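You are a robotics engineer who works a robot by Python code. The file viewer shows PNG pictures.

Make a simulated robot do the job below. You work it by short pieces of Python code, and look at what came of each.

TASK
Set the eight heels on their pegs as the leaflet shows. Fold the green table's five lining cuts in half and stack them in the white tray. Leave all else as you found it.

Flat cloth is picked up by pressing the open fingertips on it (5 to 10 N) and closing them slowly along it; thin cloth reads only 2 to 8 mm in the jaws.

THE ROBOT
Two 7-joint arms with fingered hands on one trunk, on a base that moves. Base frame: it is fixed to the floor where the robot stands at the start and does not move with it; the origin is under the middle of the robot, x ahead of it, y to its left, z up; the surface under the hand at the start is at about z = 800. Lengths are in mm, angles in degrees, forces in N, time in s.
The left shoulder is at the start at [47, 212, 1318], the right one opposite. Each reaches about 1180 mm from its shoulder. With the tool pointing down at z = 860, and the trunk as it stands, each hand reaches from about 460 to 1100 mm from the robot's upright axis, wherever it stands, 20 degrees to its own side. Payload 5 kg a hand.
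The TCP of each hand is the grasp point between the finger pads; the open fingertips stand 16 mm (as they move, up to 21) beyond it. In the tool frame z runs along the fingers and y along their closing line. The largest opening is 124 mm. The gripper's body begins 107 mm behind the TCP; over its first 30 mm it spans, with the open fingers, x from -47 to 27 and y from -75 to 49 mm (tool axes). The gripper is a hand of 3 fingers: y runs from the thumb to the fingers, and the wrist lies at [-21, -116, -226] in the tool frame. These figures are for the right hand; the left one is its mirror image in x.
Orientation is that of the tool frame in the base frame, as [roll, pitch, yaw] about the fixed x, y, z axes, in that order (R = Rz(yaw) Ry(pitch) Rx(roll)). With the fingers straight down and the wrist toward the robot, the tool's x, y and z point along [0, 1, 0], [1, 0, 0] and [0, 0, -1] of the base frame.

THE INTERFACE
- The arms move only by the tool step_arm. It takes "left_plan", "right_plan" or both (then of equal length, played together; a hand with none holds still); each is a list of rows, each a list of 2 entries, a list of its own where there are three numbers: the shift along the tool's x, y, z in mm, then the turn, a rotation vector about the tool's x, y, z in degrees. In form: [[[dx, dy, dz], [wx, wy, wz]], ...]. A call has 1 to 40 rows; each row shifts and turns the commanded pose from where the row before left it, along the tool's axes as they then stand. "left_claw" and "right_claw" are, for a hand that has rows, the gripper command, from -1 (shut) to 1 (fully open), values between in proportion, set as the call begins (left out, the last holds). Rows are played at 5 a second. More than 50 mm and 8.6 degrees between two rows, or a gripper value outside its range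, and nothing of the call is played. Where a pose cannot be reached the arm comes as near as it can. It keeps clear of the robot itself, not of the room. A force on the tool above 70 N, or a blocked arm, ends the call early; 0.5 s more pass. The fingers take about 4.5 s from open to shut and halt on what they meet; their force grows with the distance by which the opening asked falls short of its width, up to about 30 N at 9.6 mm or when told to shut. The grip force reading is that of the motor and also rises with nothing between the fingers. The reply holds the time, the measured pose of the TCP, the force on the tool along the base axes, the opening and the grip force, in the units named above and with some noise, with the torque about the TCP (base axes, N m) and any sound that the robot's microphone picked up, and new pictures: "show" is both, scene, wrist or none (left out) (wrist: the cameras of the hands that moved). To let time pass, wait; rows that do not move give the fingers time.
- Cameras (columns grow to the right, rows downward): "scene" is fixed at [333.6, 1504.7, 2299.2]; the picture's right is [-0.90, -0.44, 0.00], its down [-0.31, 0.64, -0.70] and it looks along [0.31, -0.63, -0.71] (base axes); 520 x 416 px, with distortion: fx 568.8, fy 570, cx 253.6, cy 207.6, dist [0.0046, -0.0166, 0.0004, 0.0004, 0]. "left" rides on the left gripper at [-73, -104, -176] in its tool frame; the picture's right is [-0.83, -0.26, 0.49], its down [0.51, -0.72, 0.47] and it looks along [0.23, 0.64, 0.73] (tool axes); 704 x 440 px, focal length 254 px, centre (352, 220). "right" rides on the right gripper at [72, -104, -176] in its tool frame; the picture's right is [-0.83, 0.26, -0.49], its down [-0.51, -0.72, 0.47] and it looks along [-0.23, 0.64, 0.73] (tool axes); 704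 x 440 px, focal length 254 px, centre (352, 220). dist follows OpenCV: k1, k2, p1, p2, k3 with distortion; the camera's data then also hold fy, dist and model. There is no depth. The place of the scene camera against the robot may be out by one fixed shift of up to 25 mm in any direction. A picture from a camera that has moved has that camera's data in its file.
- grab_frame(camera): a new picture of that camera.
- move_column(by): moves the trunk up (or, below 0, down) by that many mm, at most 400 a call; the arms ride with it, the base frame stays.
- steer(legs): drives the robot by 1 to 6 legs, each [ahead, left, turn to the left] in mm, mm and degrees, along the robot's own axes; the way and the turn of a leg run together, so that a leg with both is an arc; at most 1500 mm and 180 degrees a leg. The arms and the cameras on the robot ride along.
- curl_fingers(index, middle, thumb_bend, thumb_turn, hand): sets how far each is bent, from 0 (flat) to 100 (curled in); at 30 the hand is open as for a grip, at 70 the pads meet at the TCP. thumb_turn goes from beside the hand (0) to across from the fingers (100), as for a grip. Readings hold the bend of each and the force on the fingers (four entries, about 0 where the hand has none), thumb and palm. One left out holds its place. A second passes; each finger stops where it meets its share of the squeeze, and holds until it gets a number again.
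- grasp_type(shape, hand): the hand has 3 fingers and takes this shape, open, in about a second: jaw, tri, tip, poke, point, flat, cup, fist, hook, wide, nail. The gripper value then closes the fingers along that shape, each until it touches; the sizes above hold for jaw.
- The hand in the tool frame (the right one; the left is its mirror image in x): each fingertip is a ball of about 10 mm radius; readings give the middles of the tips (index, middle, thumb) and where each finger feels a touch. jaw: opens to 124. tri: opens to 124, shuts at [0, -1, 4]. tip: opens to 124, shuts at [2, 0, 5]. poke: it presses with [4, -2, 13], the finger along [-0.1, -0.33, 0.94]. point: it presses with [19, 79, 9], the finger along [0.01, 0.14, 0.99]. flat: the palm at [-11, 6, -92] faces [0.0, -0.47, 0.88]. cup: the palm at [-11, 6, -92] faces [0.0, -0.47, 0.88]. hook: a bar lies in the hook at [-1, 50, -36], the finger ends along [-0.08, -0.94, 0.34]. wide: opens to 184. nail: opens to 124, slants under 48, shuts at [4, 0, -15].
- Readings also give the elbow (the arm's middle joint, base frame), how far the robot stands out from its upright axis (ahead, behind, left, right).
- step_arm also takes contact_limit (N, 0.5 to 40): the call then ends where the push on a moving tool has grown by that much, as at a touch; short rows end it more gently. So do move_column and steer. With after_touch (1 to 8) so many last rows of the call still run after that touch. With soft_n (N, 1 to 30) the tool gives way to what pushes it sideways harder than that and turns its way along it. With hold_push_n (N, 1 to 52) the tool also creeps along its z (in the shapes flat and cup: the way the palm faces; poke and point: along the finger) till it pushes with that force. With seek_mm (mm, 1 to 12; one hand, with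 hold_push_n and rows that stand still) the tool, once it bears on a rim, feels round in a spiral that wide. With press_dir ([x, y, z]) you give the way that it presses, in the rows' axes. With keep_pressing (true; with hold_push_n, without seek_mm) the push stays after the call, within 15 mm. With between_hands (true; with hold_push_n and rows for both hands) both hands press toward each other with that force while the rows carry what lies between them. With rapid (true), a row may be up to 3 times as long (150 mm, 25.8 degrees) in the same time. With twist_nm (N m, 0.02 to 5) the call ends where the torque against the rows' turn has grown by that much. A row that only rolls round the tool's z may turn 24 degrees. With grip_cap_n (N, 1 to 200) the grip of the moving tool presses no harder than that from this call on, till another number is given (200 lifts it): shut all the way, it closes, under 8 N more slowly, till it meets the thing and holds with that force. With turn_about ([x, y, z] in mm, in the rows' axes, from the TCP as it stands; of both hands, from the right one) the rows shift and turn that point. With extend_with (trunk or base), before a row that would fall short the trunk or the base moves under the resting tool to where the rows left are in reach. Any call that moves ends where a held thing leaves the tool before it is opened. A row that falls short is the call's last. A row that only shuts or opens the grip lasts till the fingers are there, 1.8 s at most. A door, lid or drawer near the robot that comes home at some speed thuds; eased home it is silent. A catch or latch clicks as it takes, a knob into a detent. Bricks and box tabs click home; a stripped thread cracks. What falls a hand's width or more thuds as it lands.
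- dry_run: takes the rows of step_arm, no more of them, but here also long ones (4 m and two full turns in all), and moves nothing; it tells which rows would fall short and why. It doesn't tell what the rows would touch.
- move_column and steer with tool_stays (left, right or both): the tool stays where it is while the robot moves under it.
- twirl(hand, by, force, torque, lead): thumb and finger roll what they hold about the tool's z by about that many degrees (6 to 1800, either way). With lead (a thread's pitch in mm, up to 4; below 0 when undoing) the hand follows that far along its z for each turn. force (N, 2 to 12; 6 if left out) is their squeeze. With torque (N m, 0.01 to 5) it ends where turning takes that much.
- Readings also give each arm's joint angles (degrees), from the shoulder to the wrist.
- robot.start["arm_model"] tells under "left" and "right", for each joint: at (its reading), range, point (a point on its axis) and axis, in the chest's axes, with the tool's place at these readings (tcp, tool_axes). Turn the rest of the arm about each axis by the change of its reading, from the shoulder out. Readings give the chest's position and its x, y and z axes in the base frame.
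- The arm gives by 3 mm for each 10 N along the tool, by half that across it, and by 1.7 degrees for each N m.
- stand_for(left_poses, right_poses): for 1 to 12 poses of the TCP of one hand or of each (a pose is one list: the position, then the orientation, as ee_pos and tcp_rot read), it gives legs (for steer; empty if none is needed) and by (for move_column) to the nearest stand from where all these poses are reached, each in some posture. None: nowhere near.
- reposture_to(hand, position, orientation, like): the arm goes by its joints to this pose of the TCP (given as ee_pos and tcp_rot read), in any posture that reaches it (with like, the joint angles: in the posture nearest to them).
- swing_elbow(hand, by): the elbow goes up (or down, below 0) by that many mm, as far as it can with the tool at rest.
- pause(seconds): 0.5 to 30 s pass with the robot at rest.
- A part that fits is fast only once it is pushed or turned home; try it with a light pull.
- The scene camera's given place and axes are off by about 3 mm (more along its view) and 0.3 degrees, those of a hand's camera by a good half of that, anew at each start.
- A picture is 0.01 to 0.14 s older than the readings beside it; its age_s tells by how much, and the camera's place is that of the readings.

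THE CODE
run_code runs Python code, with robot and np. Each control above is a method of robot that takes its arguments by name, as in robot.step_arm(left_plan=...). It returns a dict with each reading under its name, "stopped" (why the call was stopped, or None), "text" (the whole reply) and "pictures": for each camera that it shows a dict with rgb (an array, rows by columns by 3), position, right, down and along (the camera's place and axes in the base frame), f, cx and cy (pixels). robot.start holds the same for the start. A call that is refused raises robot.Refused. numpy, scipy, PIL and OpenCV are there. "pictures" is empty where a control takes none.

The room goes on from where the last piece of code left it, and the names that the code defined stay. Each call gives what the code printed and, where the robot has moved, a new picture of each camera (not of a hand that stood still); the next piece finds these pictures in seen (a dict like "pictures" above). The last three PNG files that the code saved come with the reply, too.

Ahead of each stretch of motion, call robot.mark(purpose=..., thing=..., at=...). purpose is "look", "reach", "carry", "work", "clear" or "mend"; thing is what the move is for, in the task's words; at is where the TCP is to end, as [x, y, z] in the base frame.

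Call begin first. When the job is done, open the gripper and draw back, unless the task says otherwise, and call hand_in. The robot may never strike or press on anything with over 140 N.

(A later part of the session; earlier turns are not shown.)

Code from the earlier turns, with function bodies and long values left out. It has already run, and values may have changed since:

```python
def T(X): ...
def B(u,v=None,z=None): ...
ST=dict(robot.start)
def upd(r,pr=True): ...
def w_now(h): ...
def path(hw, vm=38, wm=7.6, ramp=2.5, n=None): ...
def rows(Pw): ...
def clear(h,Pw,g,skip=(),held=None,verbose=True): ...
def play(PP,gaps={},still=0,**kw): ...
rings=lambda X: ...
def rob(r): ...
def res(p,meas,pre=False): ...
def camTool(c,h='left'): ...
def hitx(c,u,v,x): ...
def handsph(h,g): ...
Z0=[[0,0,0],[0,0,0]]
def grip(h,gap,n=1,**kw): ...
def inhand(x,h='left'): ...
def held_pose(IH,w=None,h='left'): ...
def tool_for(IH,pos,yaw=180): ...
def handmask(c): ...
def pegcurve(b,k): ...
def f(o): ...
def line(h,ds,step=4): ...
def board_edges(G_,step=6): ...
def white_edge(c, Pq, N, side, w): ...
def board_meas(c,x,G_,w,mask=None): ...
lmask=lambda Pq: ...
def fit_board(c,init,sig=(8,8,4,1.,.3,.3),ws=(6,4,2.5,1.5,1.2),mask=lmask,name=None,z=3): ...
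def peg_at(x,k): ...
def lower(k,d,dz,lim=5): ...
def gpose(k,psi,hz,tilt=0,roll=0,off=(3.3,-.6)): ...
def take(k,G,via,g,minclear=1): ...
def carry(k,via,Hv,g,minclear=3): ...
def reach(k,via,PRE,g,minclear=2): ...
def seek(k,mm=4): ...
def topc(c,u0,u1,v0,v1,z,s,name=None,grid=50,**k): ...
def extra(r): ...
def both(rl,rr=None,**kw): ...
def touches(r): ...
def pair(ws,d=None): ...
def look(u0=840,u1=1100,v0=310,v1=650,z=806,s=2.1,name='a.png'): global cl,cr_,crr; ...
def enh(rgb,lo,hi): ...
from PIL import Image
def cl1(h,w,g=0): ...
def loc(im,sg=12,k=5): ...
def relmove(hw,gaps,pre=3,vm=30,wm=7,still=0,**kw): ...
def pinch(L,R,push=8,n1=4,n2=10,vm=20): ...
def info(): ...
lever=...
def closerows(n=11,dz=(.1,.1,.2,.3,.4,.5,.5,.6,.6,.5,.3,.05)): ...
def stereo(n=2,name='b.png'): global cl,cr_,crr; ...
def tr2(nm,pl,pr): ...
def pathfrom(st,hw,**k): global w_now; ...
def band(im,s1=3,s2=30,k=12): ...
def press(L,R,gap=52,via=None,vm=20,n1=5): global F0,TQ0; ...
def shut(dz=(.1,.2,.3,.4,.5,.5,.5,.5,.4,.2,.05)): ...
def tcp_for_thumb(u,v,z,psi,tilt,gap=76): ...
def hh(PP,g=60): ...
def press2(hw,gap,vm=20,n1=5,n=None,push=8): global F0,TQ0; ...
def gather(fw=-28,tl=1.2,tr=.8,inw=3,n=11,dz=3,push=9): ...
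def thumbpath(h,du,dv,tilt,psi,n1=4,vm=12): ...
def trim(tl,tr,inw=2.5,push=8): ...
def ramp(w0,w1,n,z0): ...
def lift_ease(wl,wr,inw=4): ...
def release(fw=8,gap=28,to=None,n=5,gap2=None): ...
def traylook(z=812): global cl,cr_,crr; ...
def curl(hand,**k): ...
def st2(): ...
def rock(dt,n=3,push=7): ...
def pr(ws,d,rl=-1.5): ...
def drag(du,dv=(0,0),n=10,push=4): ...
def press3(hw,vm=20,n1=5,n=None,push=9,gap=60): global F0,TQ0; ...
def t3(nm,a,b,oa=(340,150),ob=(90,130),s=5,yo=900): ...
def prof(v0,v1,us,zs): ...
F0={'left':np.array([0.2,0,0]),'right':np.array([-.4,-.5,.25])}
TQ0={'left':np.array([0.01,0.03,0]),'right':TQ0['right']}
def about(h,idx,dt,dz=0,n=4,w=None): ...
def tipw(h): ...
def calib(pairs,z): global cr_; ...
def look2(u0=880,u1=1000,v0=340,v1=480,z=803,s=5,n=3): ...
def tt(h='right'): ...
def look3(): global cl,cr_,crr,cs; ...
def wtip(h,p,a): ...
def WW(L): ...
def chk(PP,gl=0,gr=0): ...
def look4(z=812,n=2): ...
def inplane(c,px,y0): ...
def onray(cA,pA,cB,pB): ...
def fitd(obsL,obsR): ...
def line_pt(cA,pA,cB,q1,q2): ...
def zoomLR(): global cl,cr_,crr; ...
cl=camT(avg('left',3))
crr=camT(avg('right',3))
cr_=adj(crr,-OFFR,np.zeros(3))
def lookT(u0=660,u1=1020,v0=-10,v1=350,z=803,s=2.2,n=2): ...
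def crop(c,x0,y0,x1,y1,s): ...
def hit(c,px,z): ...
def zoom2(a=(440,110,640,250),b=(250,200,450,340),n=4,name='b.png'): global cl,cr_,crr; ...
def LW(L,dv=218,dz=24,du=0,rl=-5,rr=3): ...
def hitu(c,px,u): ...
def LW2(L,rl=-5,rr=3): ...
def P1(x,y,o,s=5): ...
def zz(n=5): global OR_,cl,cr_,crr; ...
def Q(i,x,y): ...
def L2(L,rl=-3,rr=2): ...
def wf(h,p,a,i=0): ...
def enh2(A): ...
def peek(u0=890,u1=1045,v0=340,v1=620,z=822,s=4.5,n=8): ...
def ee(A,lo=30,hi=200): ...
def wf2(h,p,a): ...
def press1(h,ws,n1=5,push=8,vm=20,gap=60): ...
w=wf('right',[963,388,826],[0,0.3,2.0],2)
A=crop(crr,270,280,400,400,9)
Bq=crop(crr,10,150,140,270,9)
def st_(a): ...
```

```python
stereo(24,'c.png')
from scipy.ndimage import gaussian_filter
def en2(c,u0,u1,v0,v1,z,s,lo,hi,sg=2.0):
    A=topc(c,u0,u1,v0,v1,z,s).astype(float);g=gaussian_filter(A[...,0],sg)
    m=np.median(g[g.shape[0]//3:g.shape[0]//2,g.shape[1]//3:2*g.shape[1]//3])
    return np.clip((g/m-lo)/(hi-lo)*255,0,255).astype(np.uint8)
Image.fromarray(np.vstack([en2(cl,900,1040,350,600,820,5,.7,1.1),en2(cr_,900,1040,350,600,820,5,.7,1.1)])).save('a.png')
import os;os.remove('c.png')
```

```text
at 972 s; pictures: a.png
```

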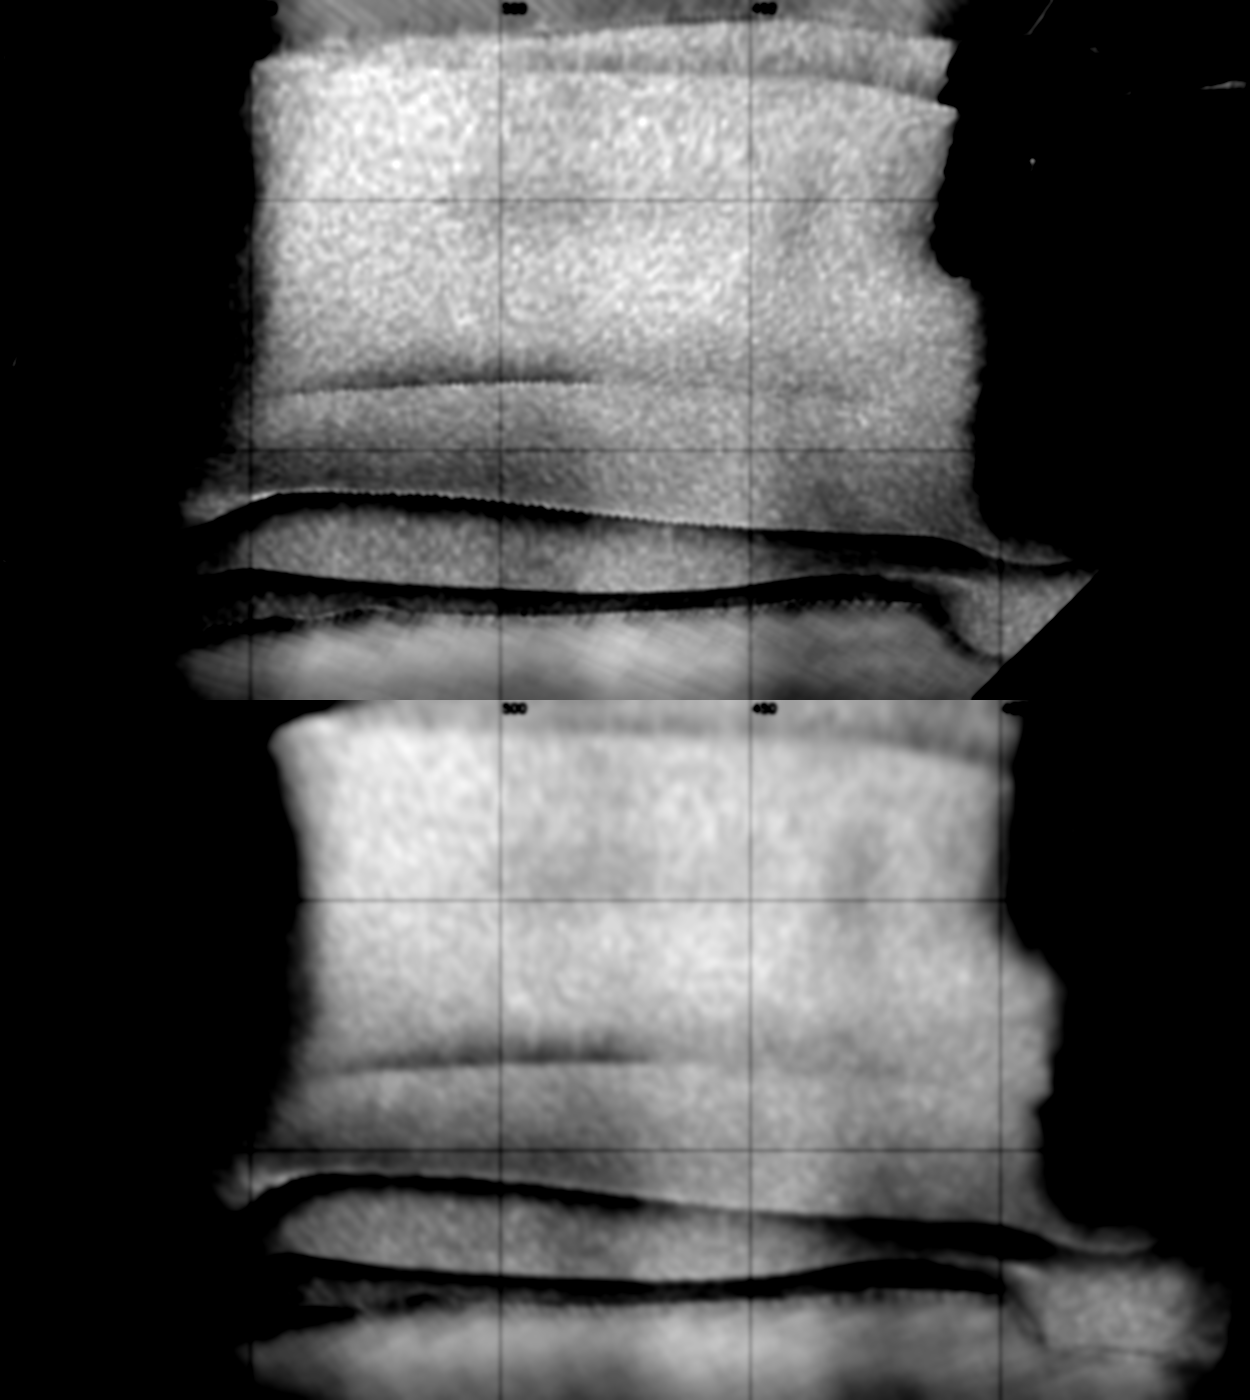

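```python
def trim1(h,t,push=8,n=2,du=0):
    w=w_now(h);r=upd(robot.step_arm(**{h+'_plan':rows(np.array([w,w+[du,0,0,0,t,0]]))+[Z0]*(n-1)},hold_push_n=push));extra(r);print(h,'lever',lever(h),w_now(h).round(1))
trim1('right',0.6,push=8)
curl('right',thumb_bend=45);st2();print(tt('right'))
def pk():
    stereo(8,'b.png')
    Image.fromarray(np.vstack([en2(cl,890,1040,340,620,820,4.4,.45,1.15,1.2),en2(cr_,890,1040,340,620,820,4.4,.45,1.15,1.2)])).save('a.png')
pk()
```

```text
right lever [ 7.5 -3.2 -3.6] [980.1 388.3 820.9  -0.3   1.3   1.7]
left [987.7 576.5 820.4  -0.1   0.   -2.2] lever [ 6.3 17.  -8.7] tips [[-8.9, 16.9, 4.8], [16.0, 18.3, 4.0], [4.6, -55.3, 2.4]] bend [65.0, 65.0, 44.0, 100.0]
right [980.1 388.4 820.6  -0.4   1.4   1.7] lever [ 6.8 12.5  4.7] tips [[8.0, 18.3, 5.2], [-15.3, 17.6, 4.1], [-3.4, -43.3, 3.0]] bend [65.0, 65.0, 57.0, 100.0]
[[998.6, 396.5, 816.1], [997.7, 373.1, 816.5], [936.9, 385.5, 816.4]]
at 974 s; pictures: scene, right, b.png, a.png
```

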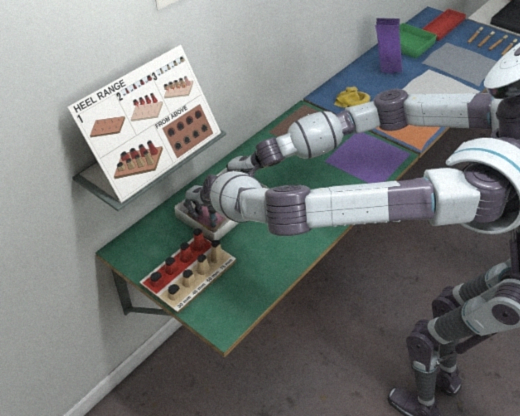

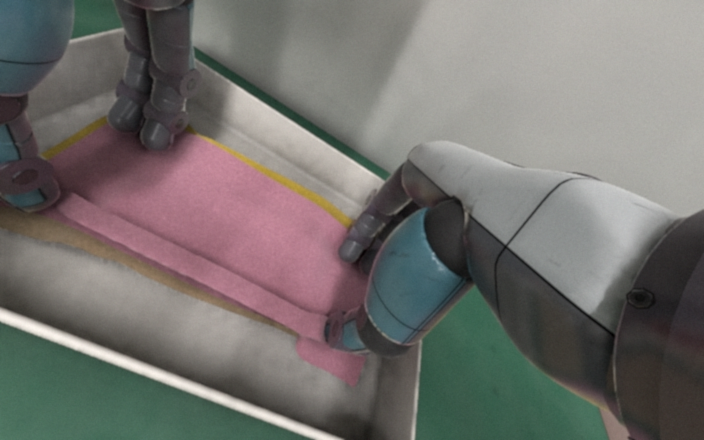

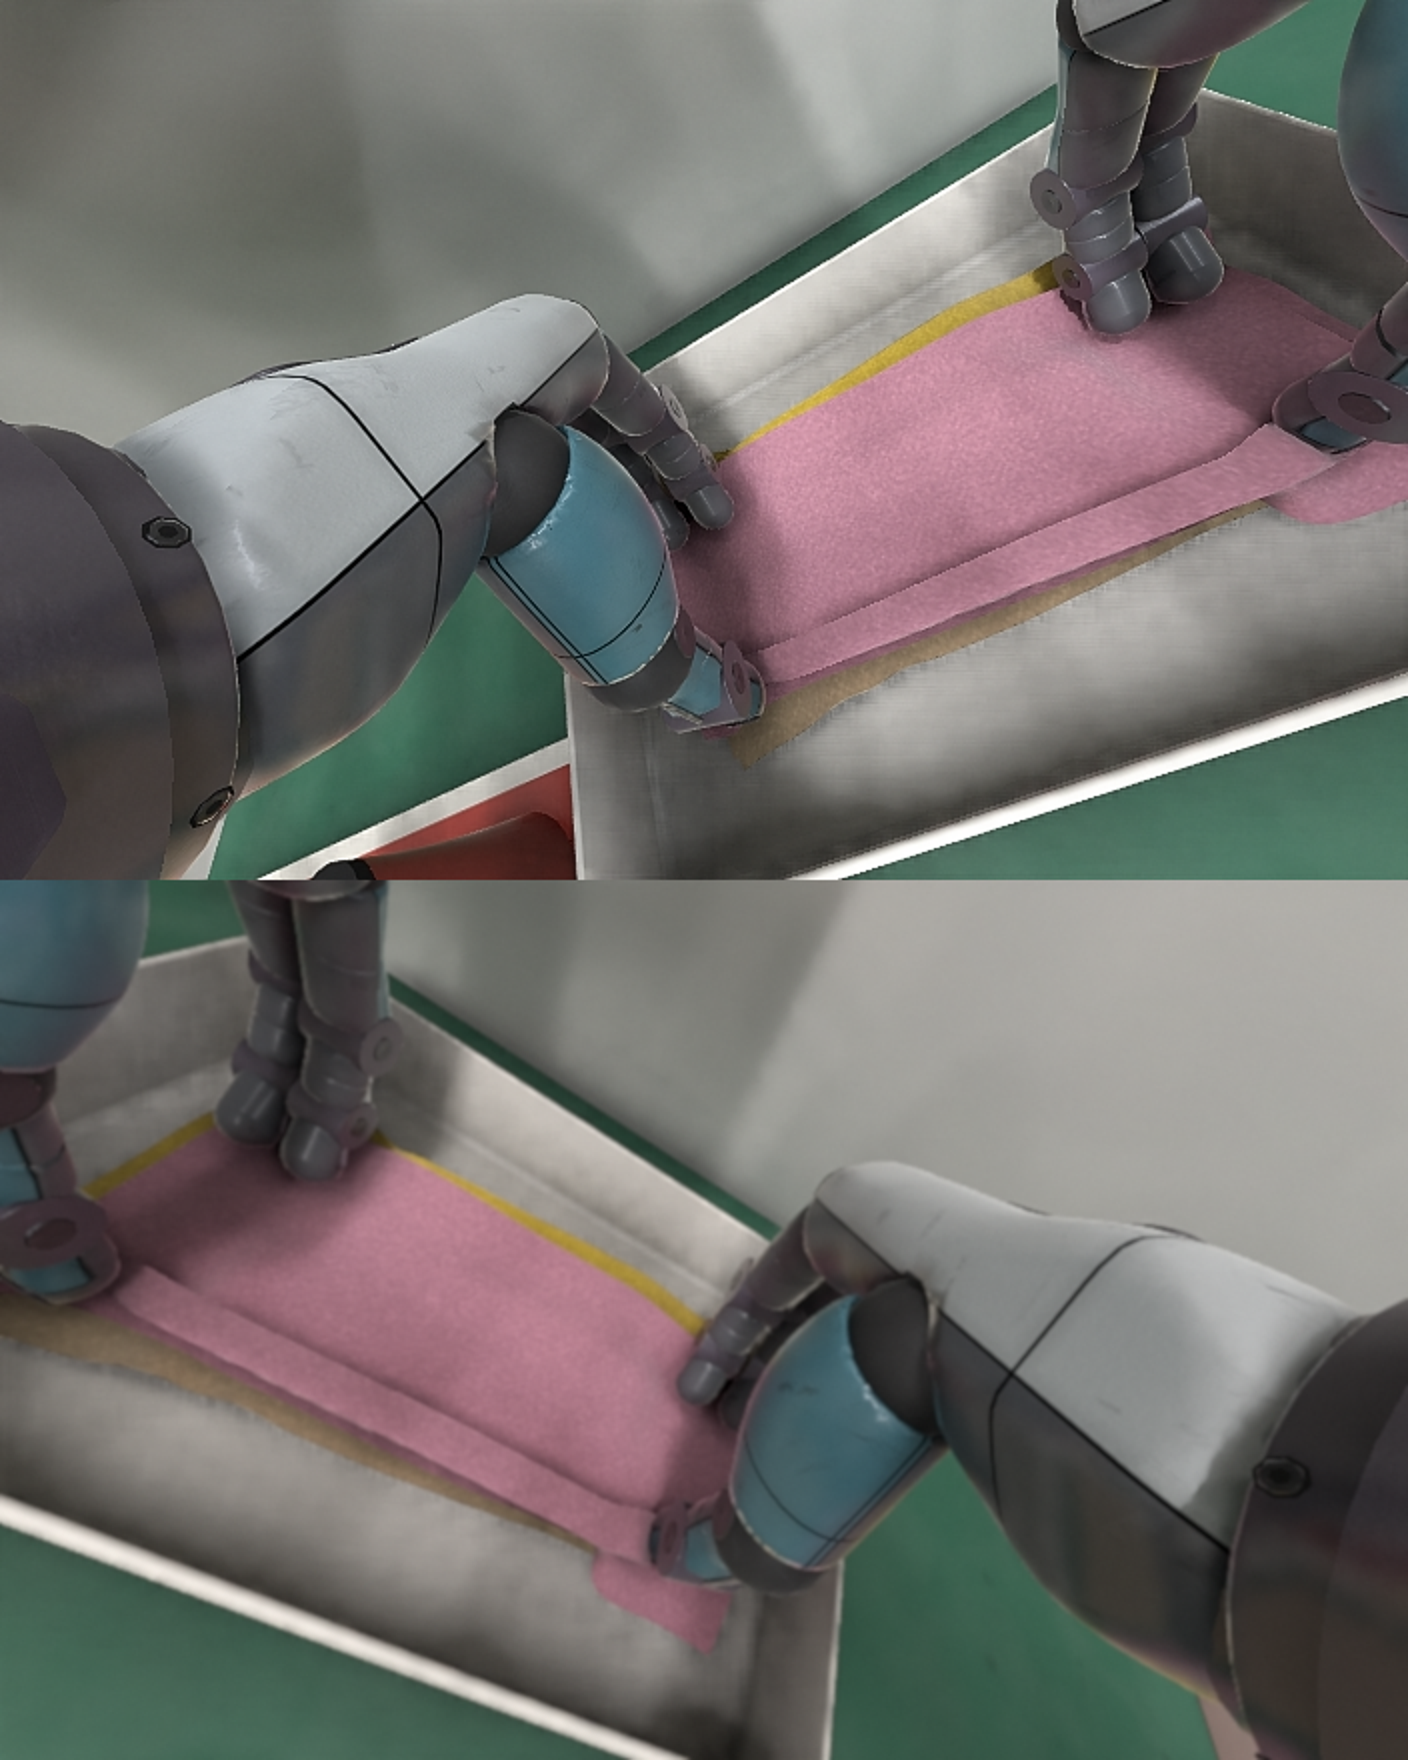

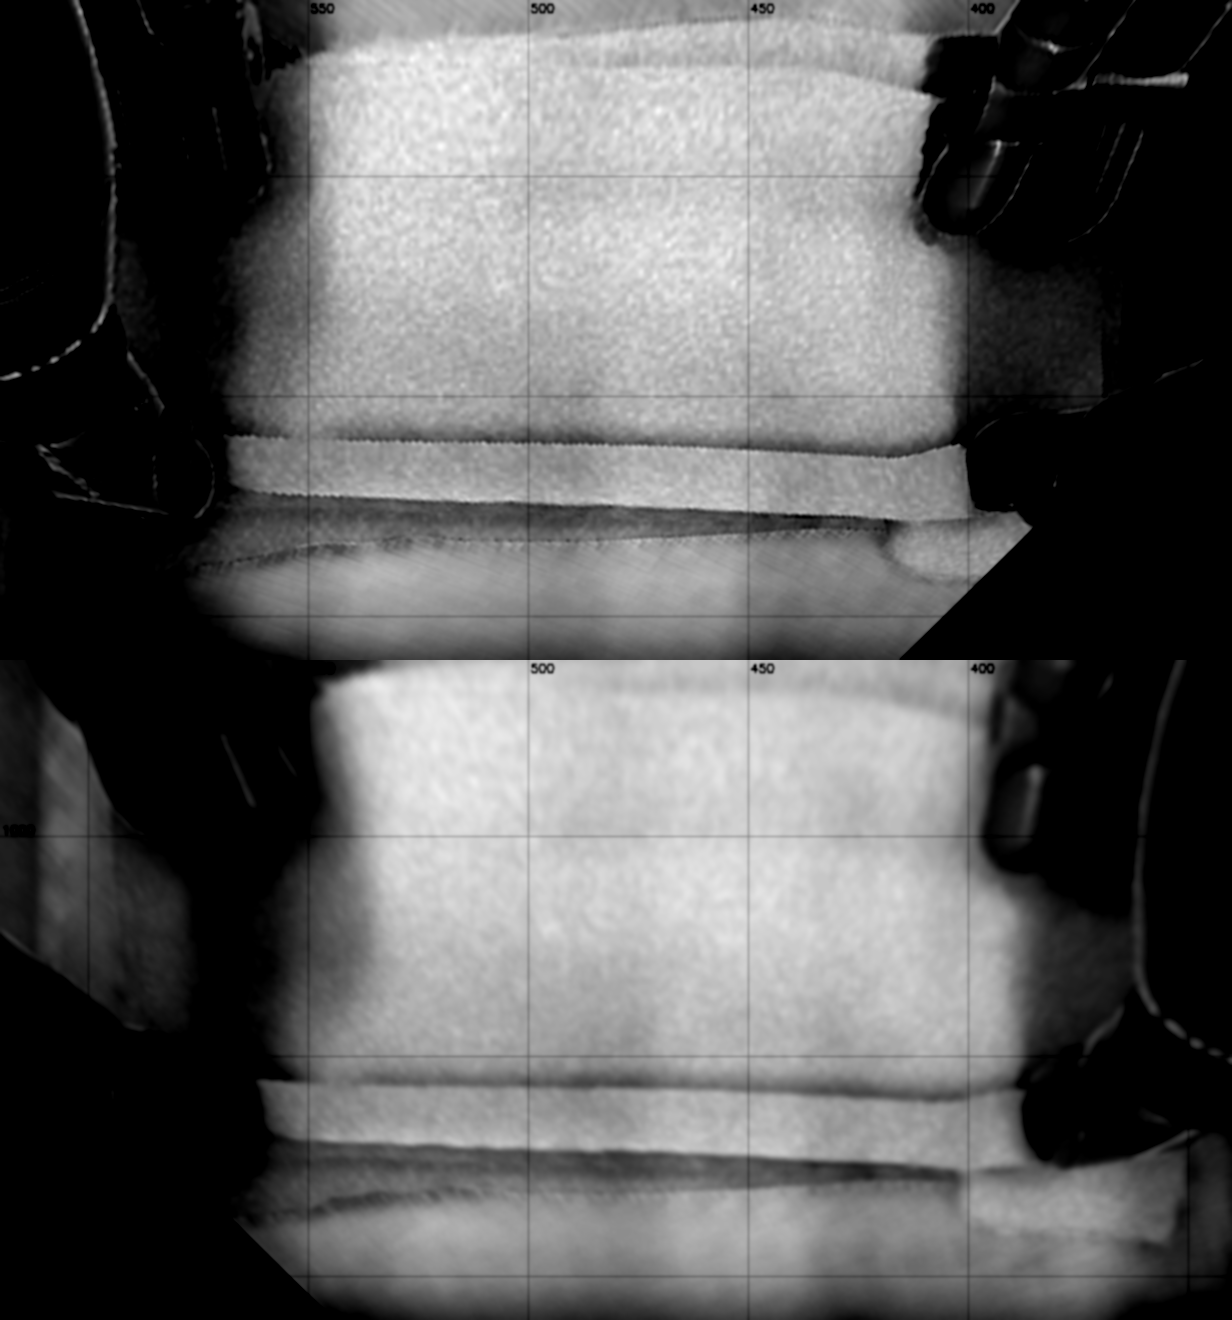

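```python
PP={'left':about('left',[0,1],-7.5,0,5),'right':about('right',[0,1],-9,0,5)}
print(chk(PP,60,50))
both(rows(PP['left'])+[Z0],rows(PP['right'])+[Z0],hold_push_n=5);st2();print(tt('left'),tt('right'))
pk()
```

```text
every row is in reach
left fingertips at the last pose, as now bent (base frame): [[1114.0, 300.0, 812.0], [1121.0, 324.0, 812.0], [1048.0, 332.0, 823.0]]
right fingertips at the last pose, as now bent (base frame): [[1065.0, 136.0, 813.0], [1058.0, 112.0, 813.0], [1002.0, 140.0, 823.0]]
left 5 rows; ik err 0.0; q [ 104.   43. -118.   65.   87.  -32.   30.] hand-table 1@5; hand-tray 2@5;
right 5 rows; ik err 0.0; q [ 88.  -4. -88.  47.  47. -61.  62.] hand-table 2@5; hand-tray 12@5;
hh (np.float64(31.5), 0) min 1.8
(True, np.float64(1.8072051625100904), np.float64(31.5))
t 975.6 left [989.2 576.7 823.1   0.1  -7.5  -2. ] F [ 0.9 -0.7  6.2] gap 60.3 grip 0.0 ff [0.0, 0.0, 0.0, 0.1, 0.1, 0.1] q [ 104.   43. -119.   65.   86.  -32.   31.] el [ 529.  705. 1274.]
t 975.6 right [982.  388.6 824.   -0.1  -7.3   2. ] F [ 0.9 -0.5  6. ] gap 53.1 grip 0.0 ff [0.0, 0.0, 0.0, 0.0, 0.1, 0.1] q [ 88.  -3. -88.  48.  47. -61.  61.] el [ 605.   41. 1156.]
left [989.2 576.7 823.1   0.1  -7.5  -2. ] lever [  5.9  22.3 -11.8] tips [[-9.1, 18.9, 4.6], [15.5, 18.7, 3.4], [4.6, -55.3, 2.4]] bend [65.0, 65.0, 44.0, 100.0]
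right [982.  388.6 824.   -0.1  -7.3   2. ] lever [ 5.9 23.1 -8.1] tips [[8.1, 19.6, 5.1], [-16.1, 18.1, 5.0], [-4.5, -47.7, 3.1]] bend [64.0, 65.0, 54.0, 100.0]
[[1007.3, 567.4, 816.4], [1007.2, 592.0, 816.8], [934.0, 581.4, 827.8]] [[1000.8, 396.9, 816.7], [999.3, 372.8, 816.2], [934.3, 384.1, 826.8]]
at 976 s; pictures: scene, right, left, b.png, a.png
```

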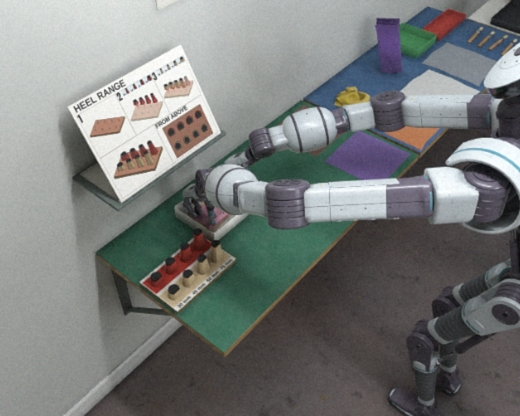

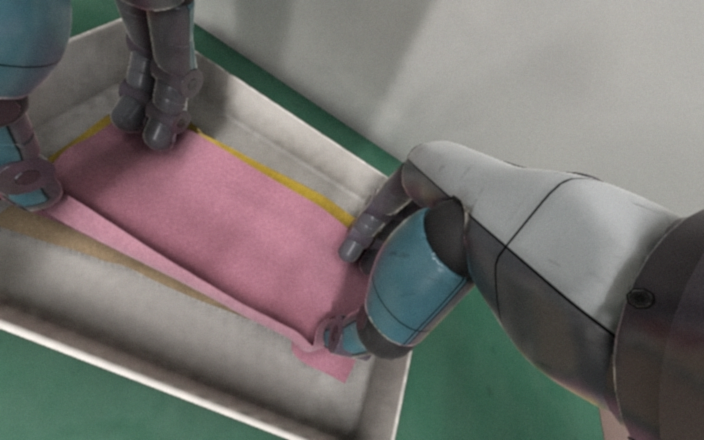

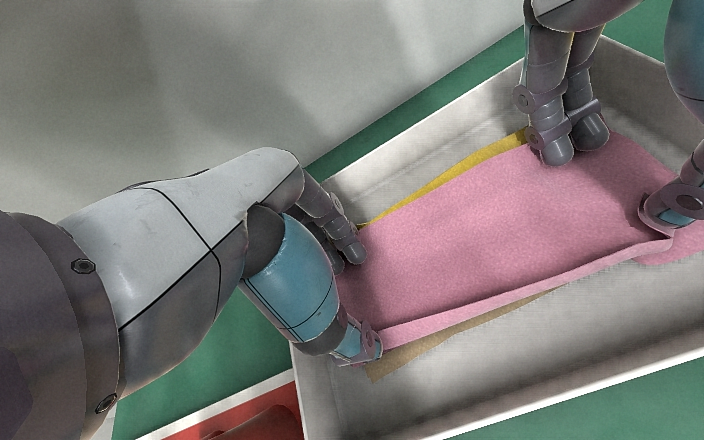

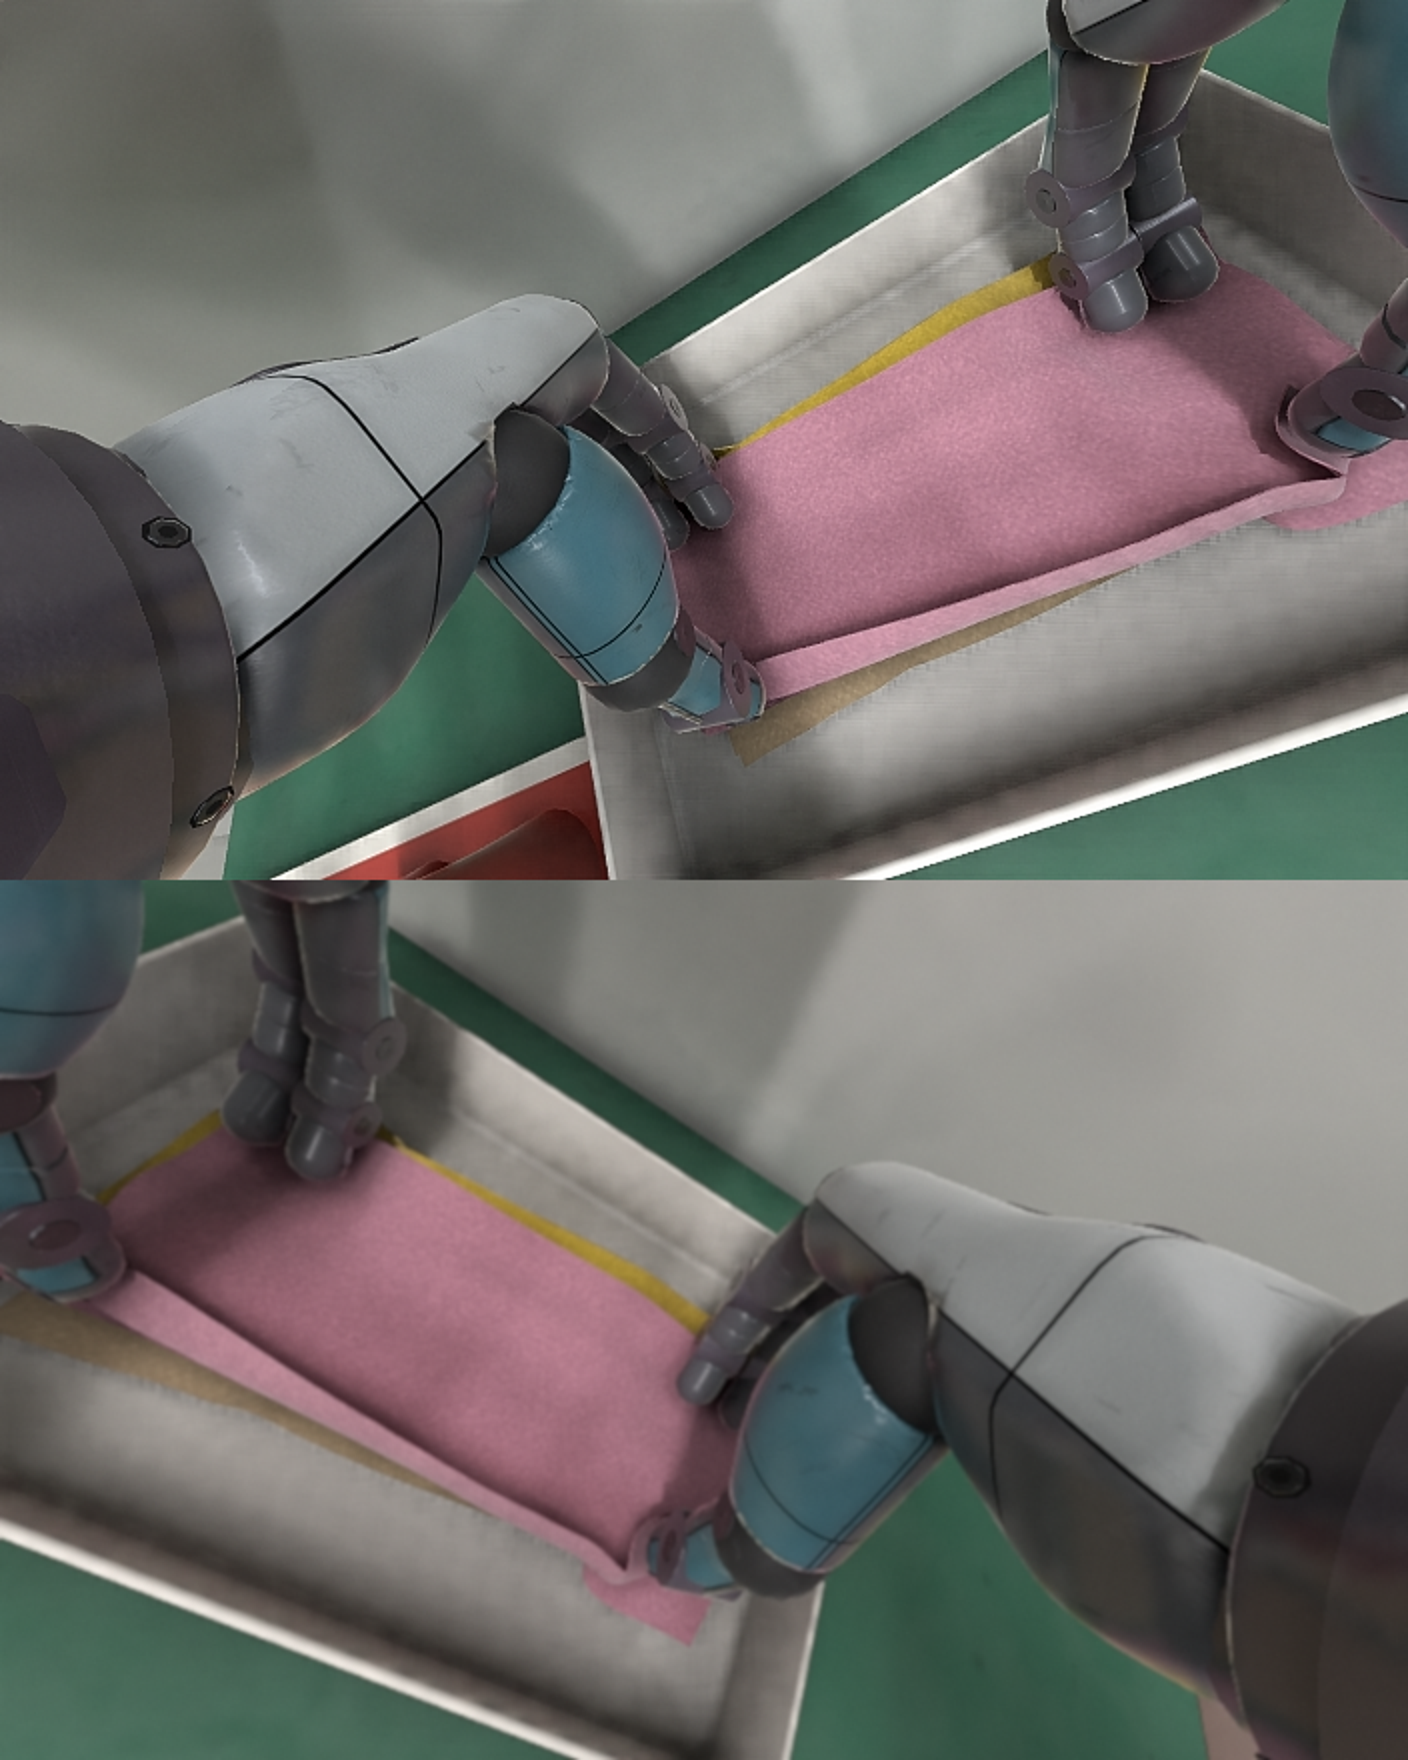

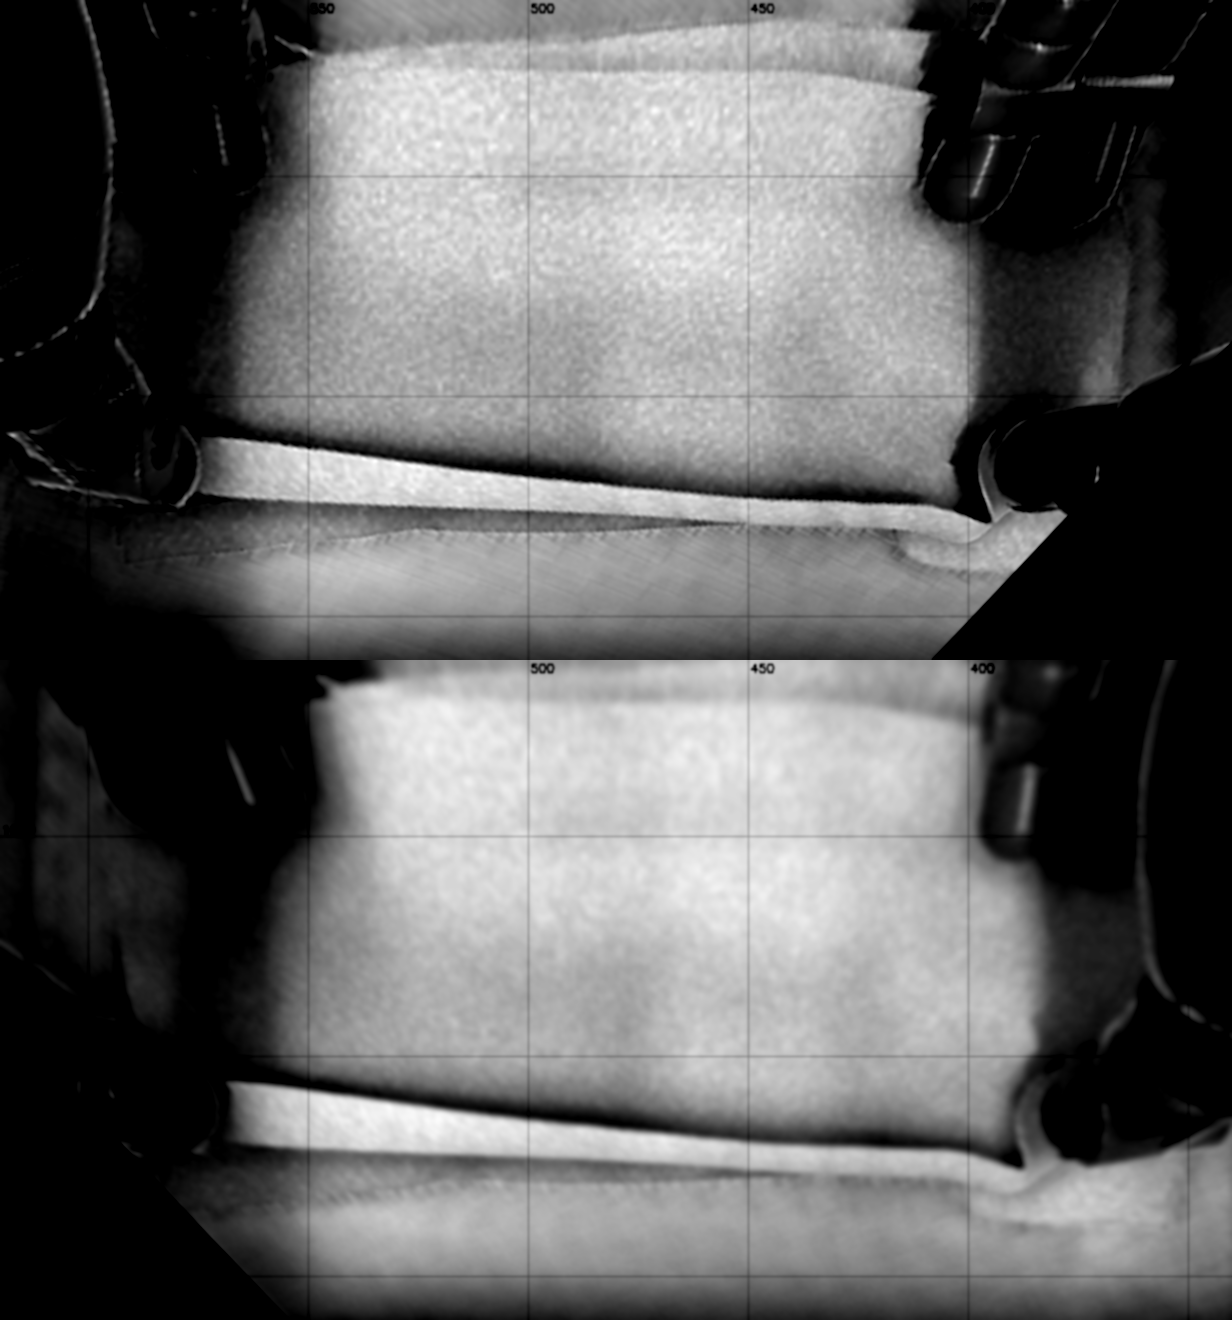

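```python
curl('right',thumb_bend=33);curl('left',thumb_bend=30);st2();print(tt('left'),tt('right'))
pk()
```

```text
left [989.1 576.7 823.1   0.1  -7.5  -2. ] lever [  5.9  20.2 -10.6] tips [[-9.1, 18.9, 4.6], [15.5, 18.7, 3.4], [7.8, -69.3, 2.3]] bend [65.0, 65.0, 30.0, 100.0]
right [982.  388.6 824.1  -0.   -7.4   2. ] lever [ 5.8 26.8 -7.4] tips [[8.1, 19.6, 5.1], [-16.1, 18.1, 5.0], [-8.6, -67.4, 2.9]] bend [64.0, 65.0, 33.0, 100.0]
[[1007.2, 567.4, 816.4], [1007.1, 592.0, 816.8], [920.0, 584.6, 829.6]] [[1000.8, 397.0, 816.8], [999.3, 372.8, 816.3], [914.8, 379.8, 829.6]]
at 978 s; pictures: scene, right, left, b.png, a.png
```

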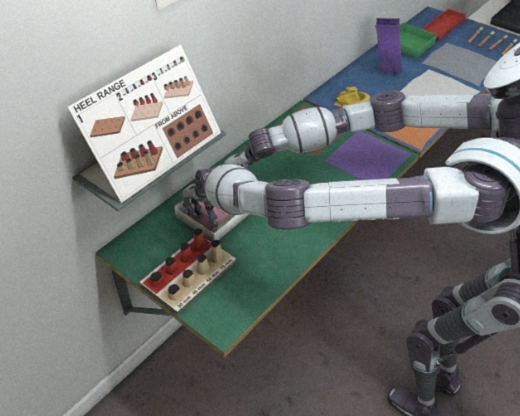

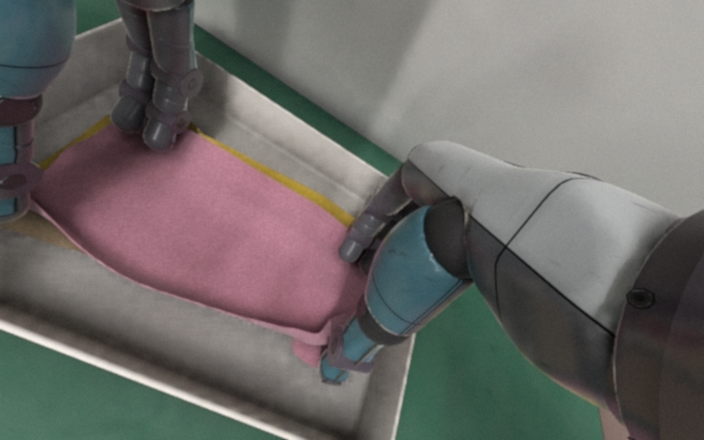

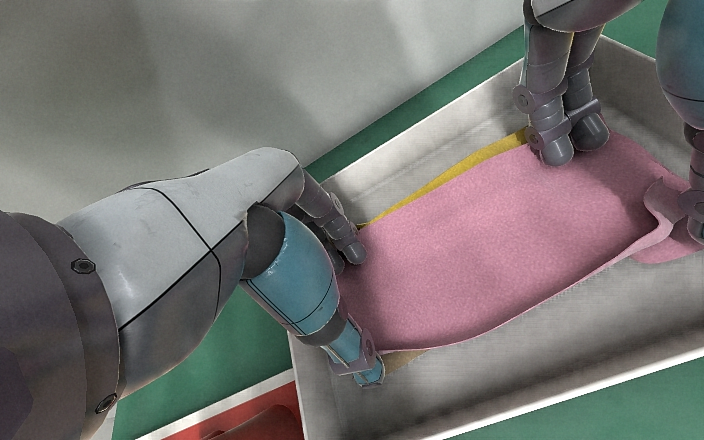

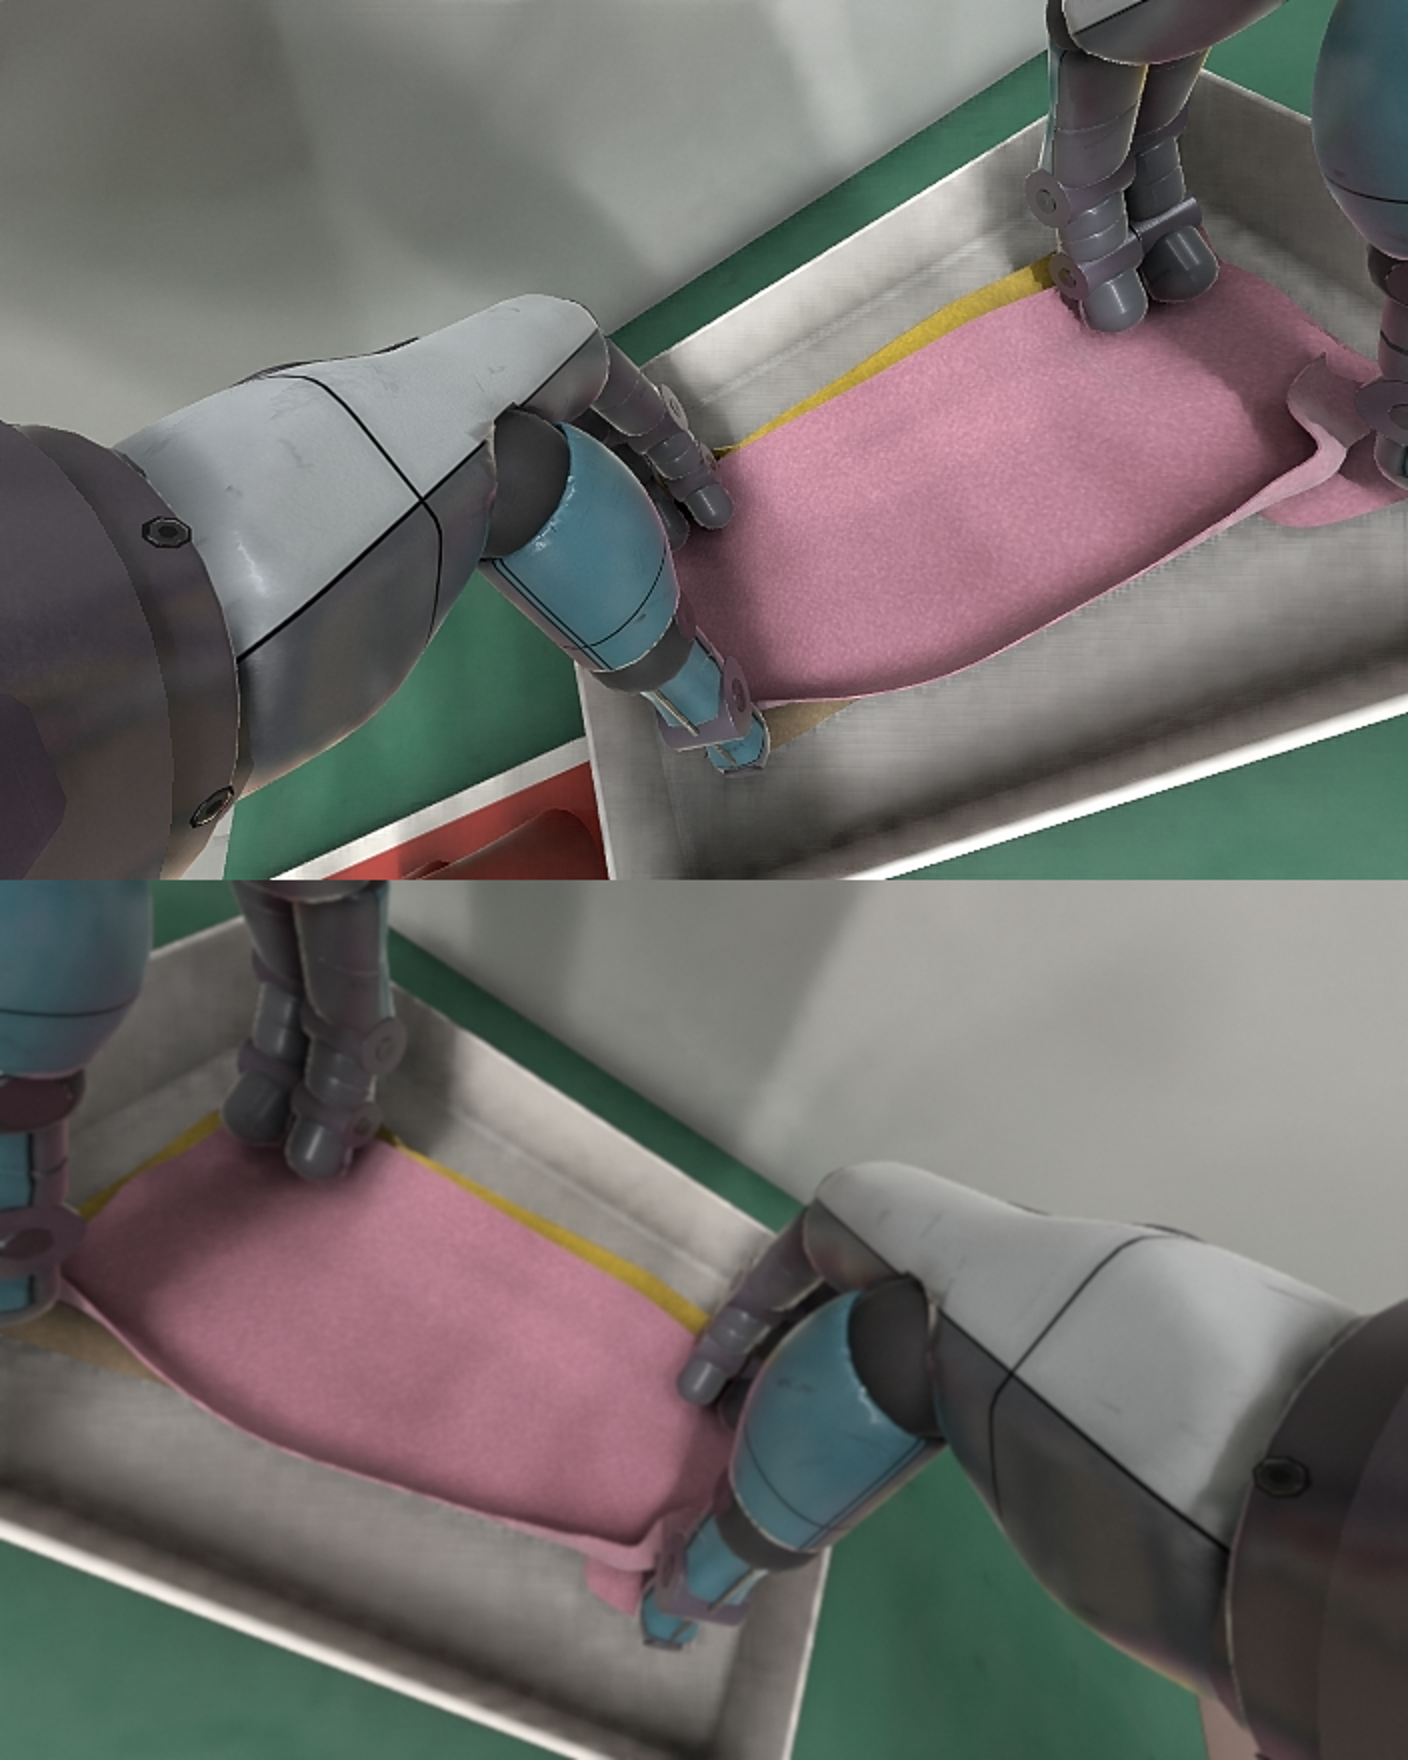

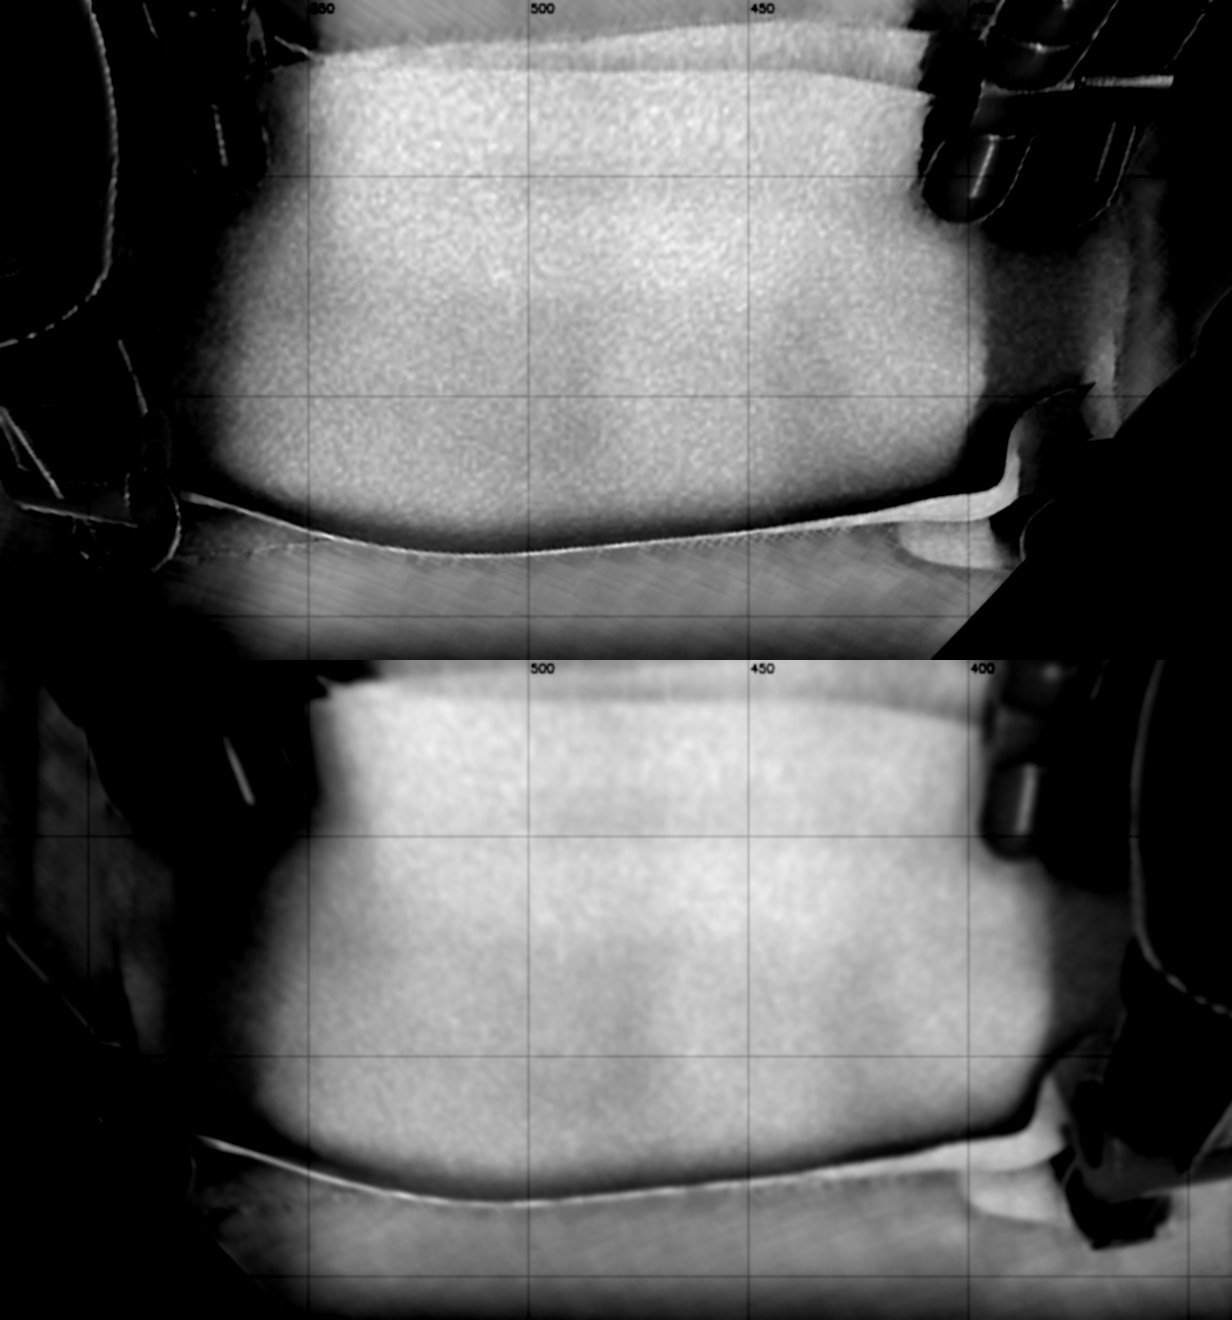

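```python
wl,wr=w_now('left'),w_now('right')
PP=path({'left':[[989,575,838,0,-6,-2],[987,574,852,0,-4,-2]],'right':[[982,387,839,0,-6,2],[982,385,853,0,-4,2]]},vm=14)
print(chk(PP,80,80))
play(PP)
curl('right',thumb_bend=68);curl('left',thumb_bend=68);st2();print(tt('left'),tt('right'))
pk()
```

```text
every row is in reach
left fingertips at the last pose, as now bent (base frame): [[1113.0, 298.0, 842.0], [1120.0, 322.0, 842.0], [1032.0, 337.0, 852.0]]
right fingertips at the last pose, as now bent (base frame): [[1066.0, 132.0, 844.0], [1059.0, 109.0, 843.0], [979.0, 137.0, 852.0]]
left 5 rows; ik err 0.0; q [ 107.   46. -120.   71.   79.  -31.   38.] hand-tray -4@0; hand-table 0@0; arm-shelf 35@3;
right 5 rows; ik err 0.0; q [ 90.  -0. -88.  55.  44. -63.  66.] hand-table 1@0; hand-tray 2@0;
hh (np.float64(32.7), 2) min -3.6
(True, np.float64(-3.6180219684450847), np.float64(32.7))
STOPPED: stopped in row 4 (left hand): the held thing left the tool; the commanded pose is now the measured one
t 979.3 left [987.7 574.5 844.4  -0.   -5.1  -2.1] F [ 0.3 -0.3 -0.1] gap 76.0 grip 0.0 ff [0.1, 0.0, 0.0, 0.0, 0.1, 0.0] q [ 106.   45. -119.   70.   81.  -32.   37.] el [ 519.  719. 1288.]
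t 979.3 right [981.6 385.2 845.1  -0.   -5.3   1.6] F [ 0.1 -0.2 -0.1] gap 72.8 grip 0.0 ff [0.1, 0.0, 0.0, 0.0, 0.0, 0.1] q [ 89.  -1. -88.  53.  45. -63.  64.] el [ 610.   22. 1162.]
["left joints allow a turn about the tool's z of: [70.0, -110.0]", "right joints allow a turn about the tool's z of: [50.0, -70.0]", 'stopped in row 4 (left hand): the held thing left the tool; the commanded pose is now the measured one']
left [987.7 574.4 844.5  -0.   -5.1  -2.1] lever [ -0.2 -37.3 145.3] tips [[-9.3, 18.9, 5.1], [15.5, 18.4, 5.2], [1.4, -19.0, 5.5]] bend [64.0, 64.0, 67.0, 100.0]
right [980.5 384.5 845.7  -0.   -5.3   1.6] lever [  -0.2  124.3 -484.3] tips [[8.1, 19.6, 5.1], [-16.1, 18.1, 5.0], [-0.8, -15.9, 3.7]] bend [64.0, 64.0, 68.0, 100.0]
[[1006.1, 564.8, 838.1], [1005.6, 589.6, 837.1], [968.3, 575.6, 840.7]] [[999.5, 392.8, 839.0], [998.0, 368.6, 838.6], [964.3, 383.8, 843.5]]
at 982 s; pictures: scene, right, left, b.png, a.png
```

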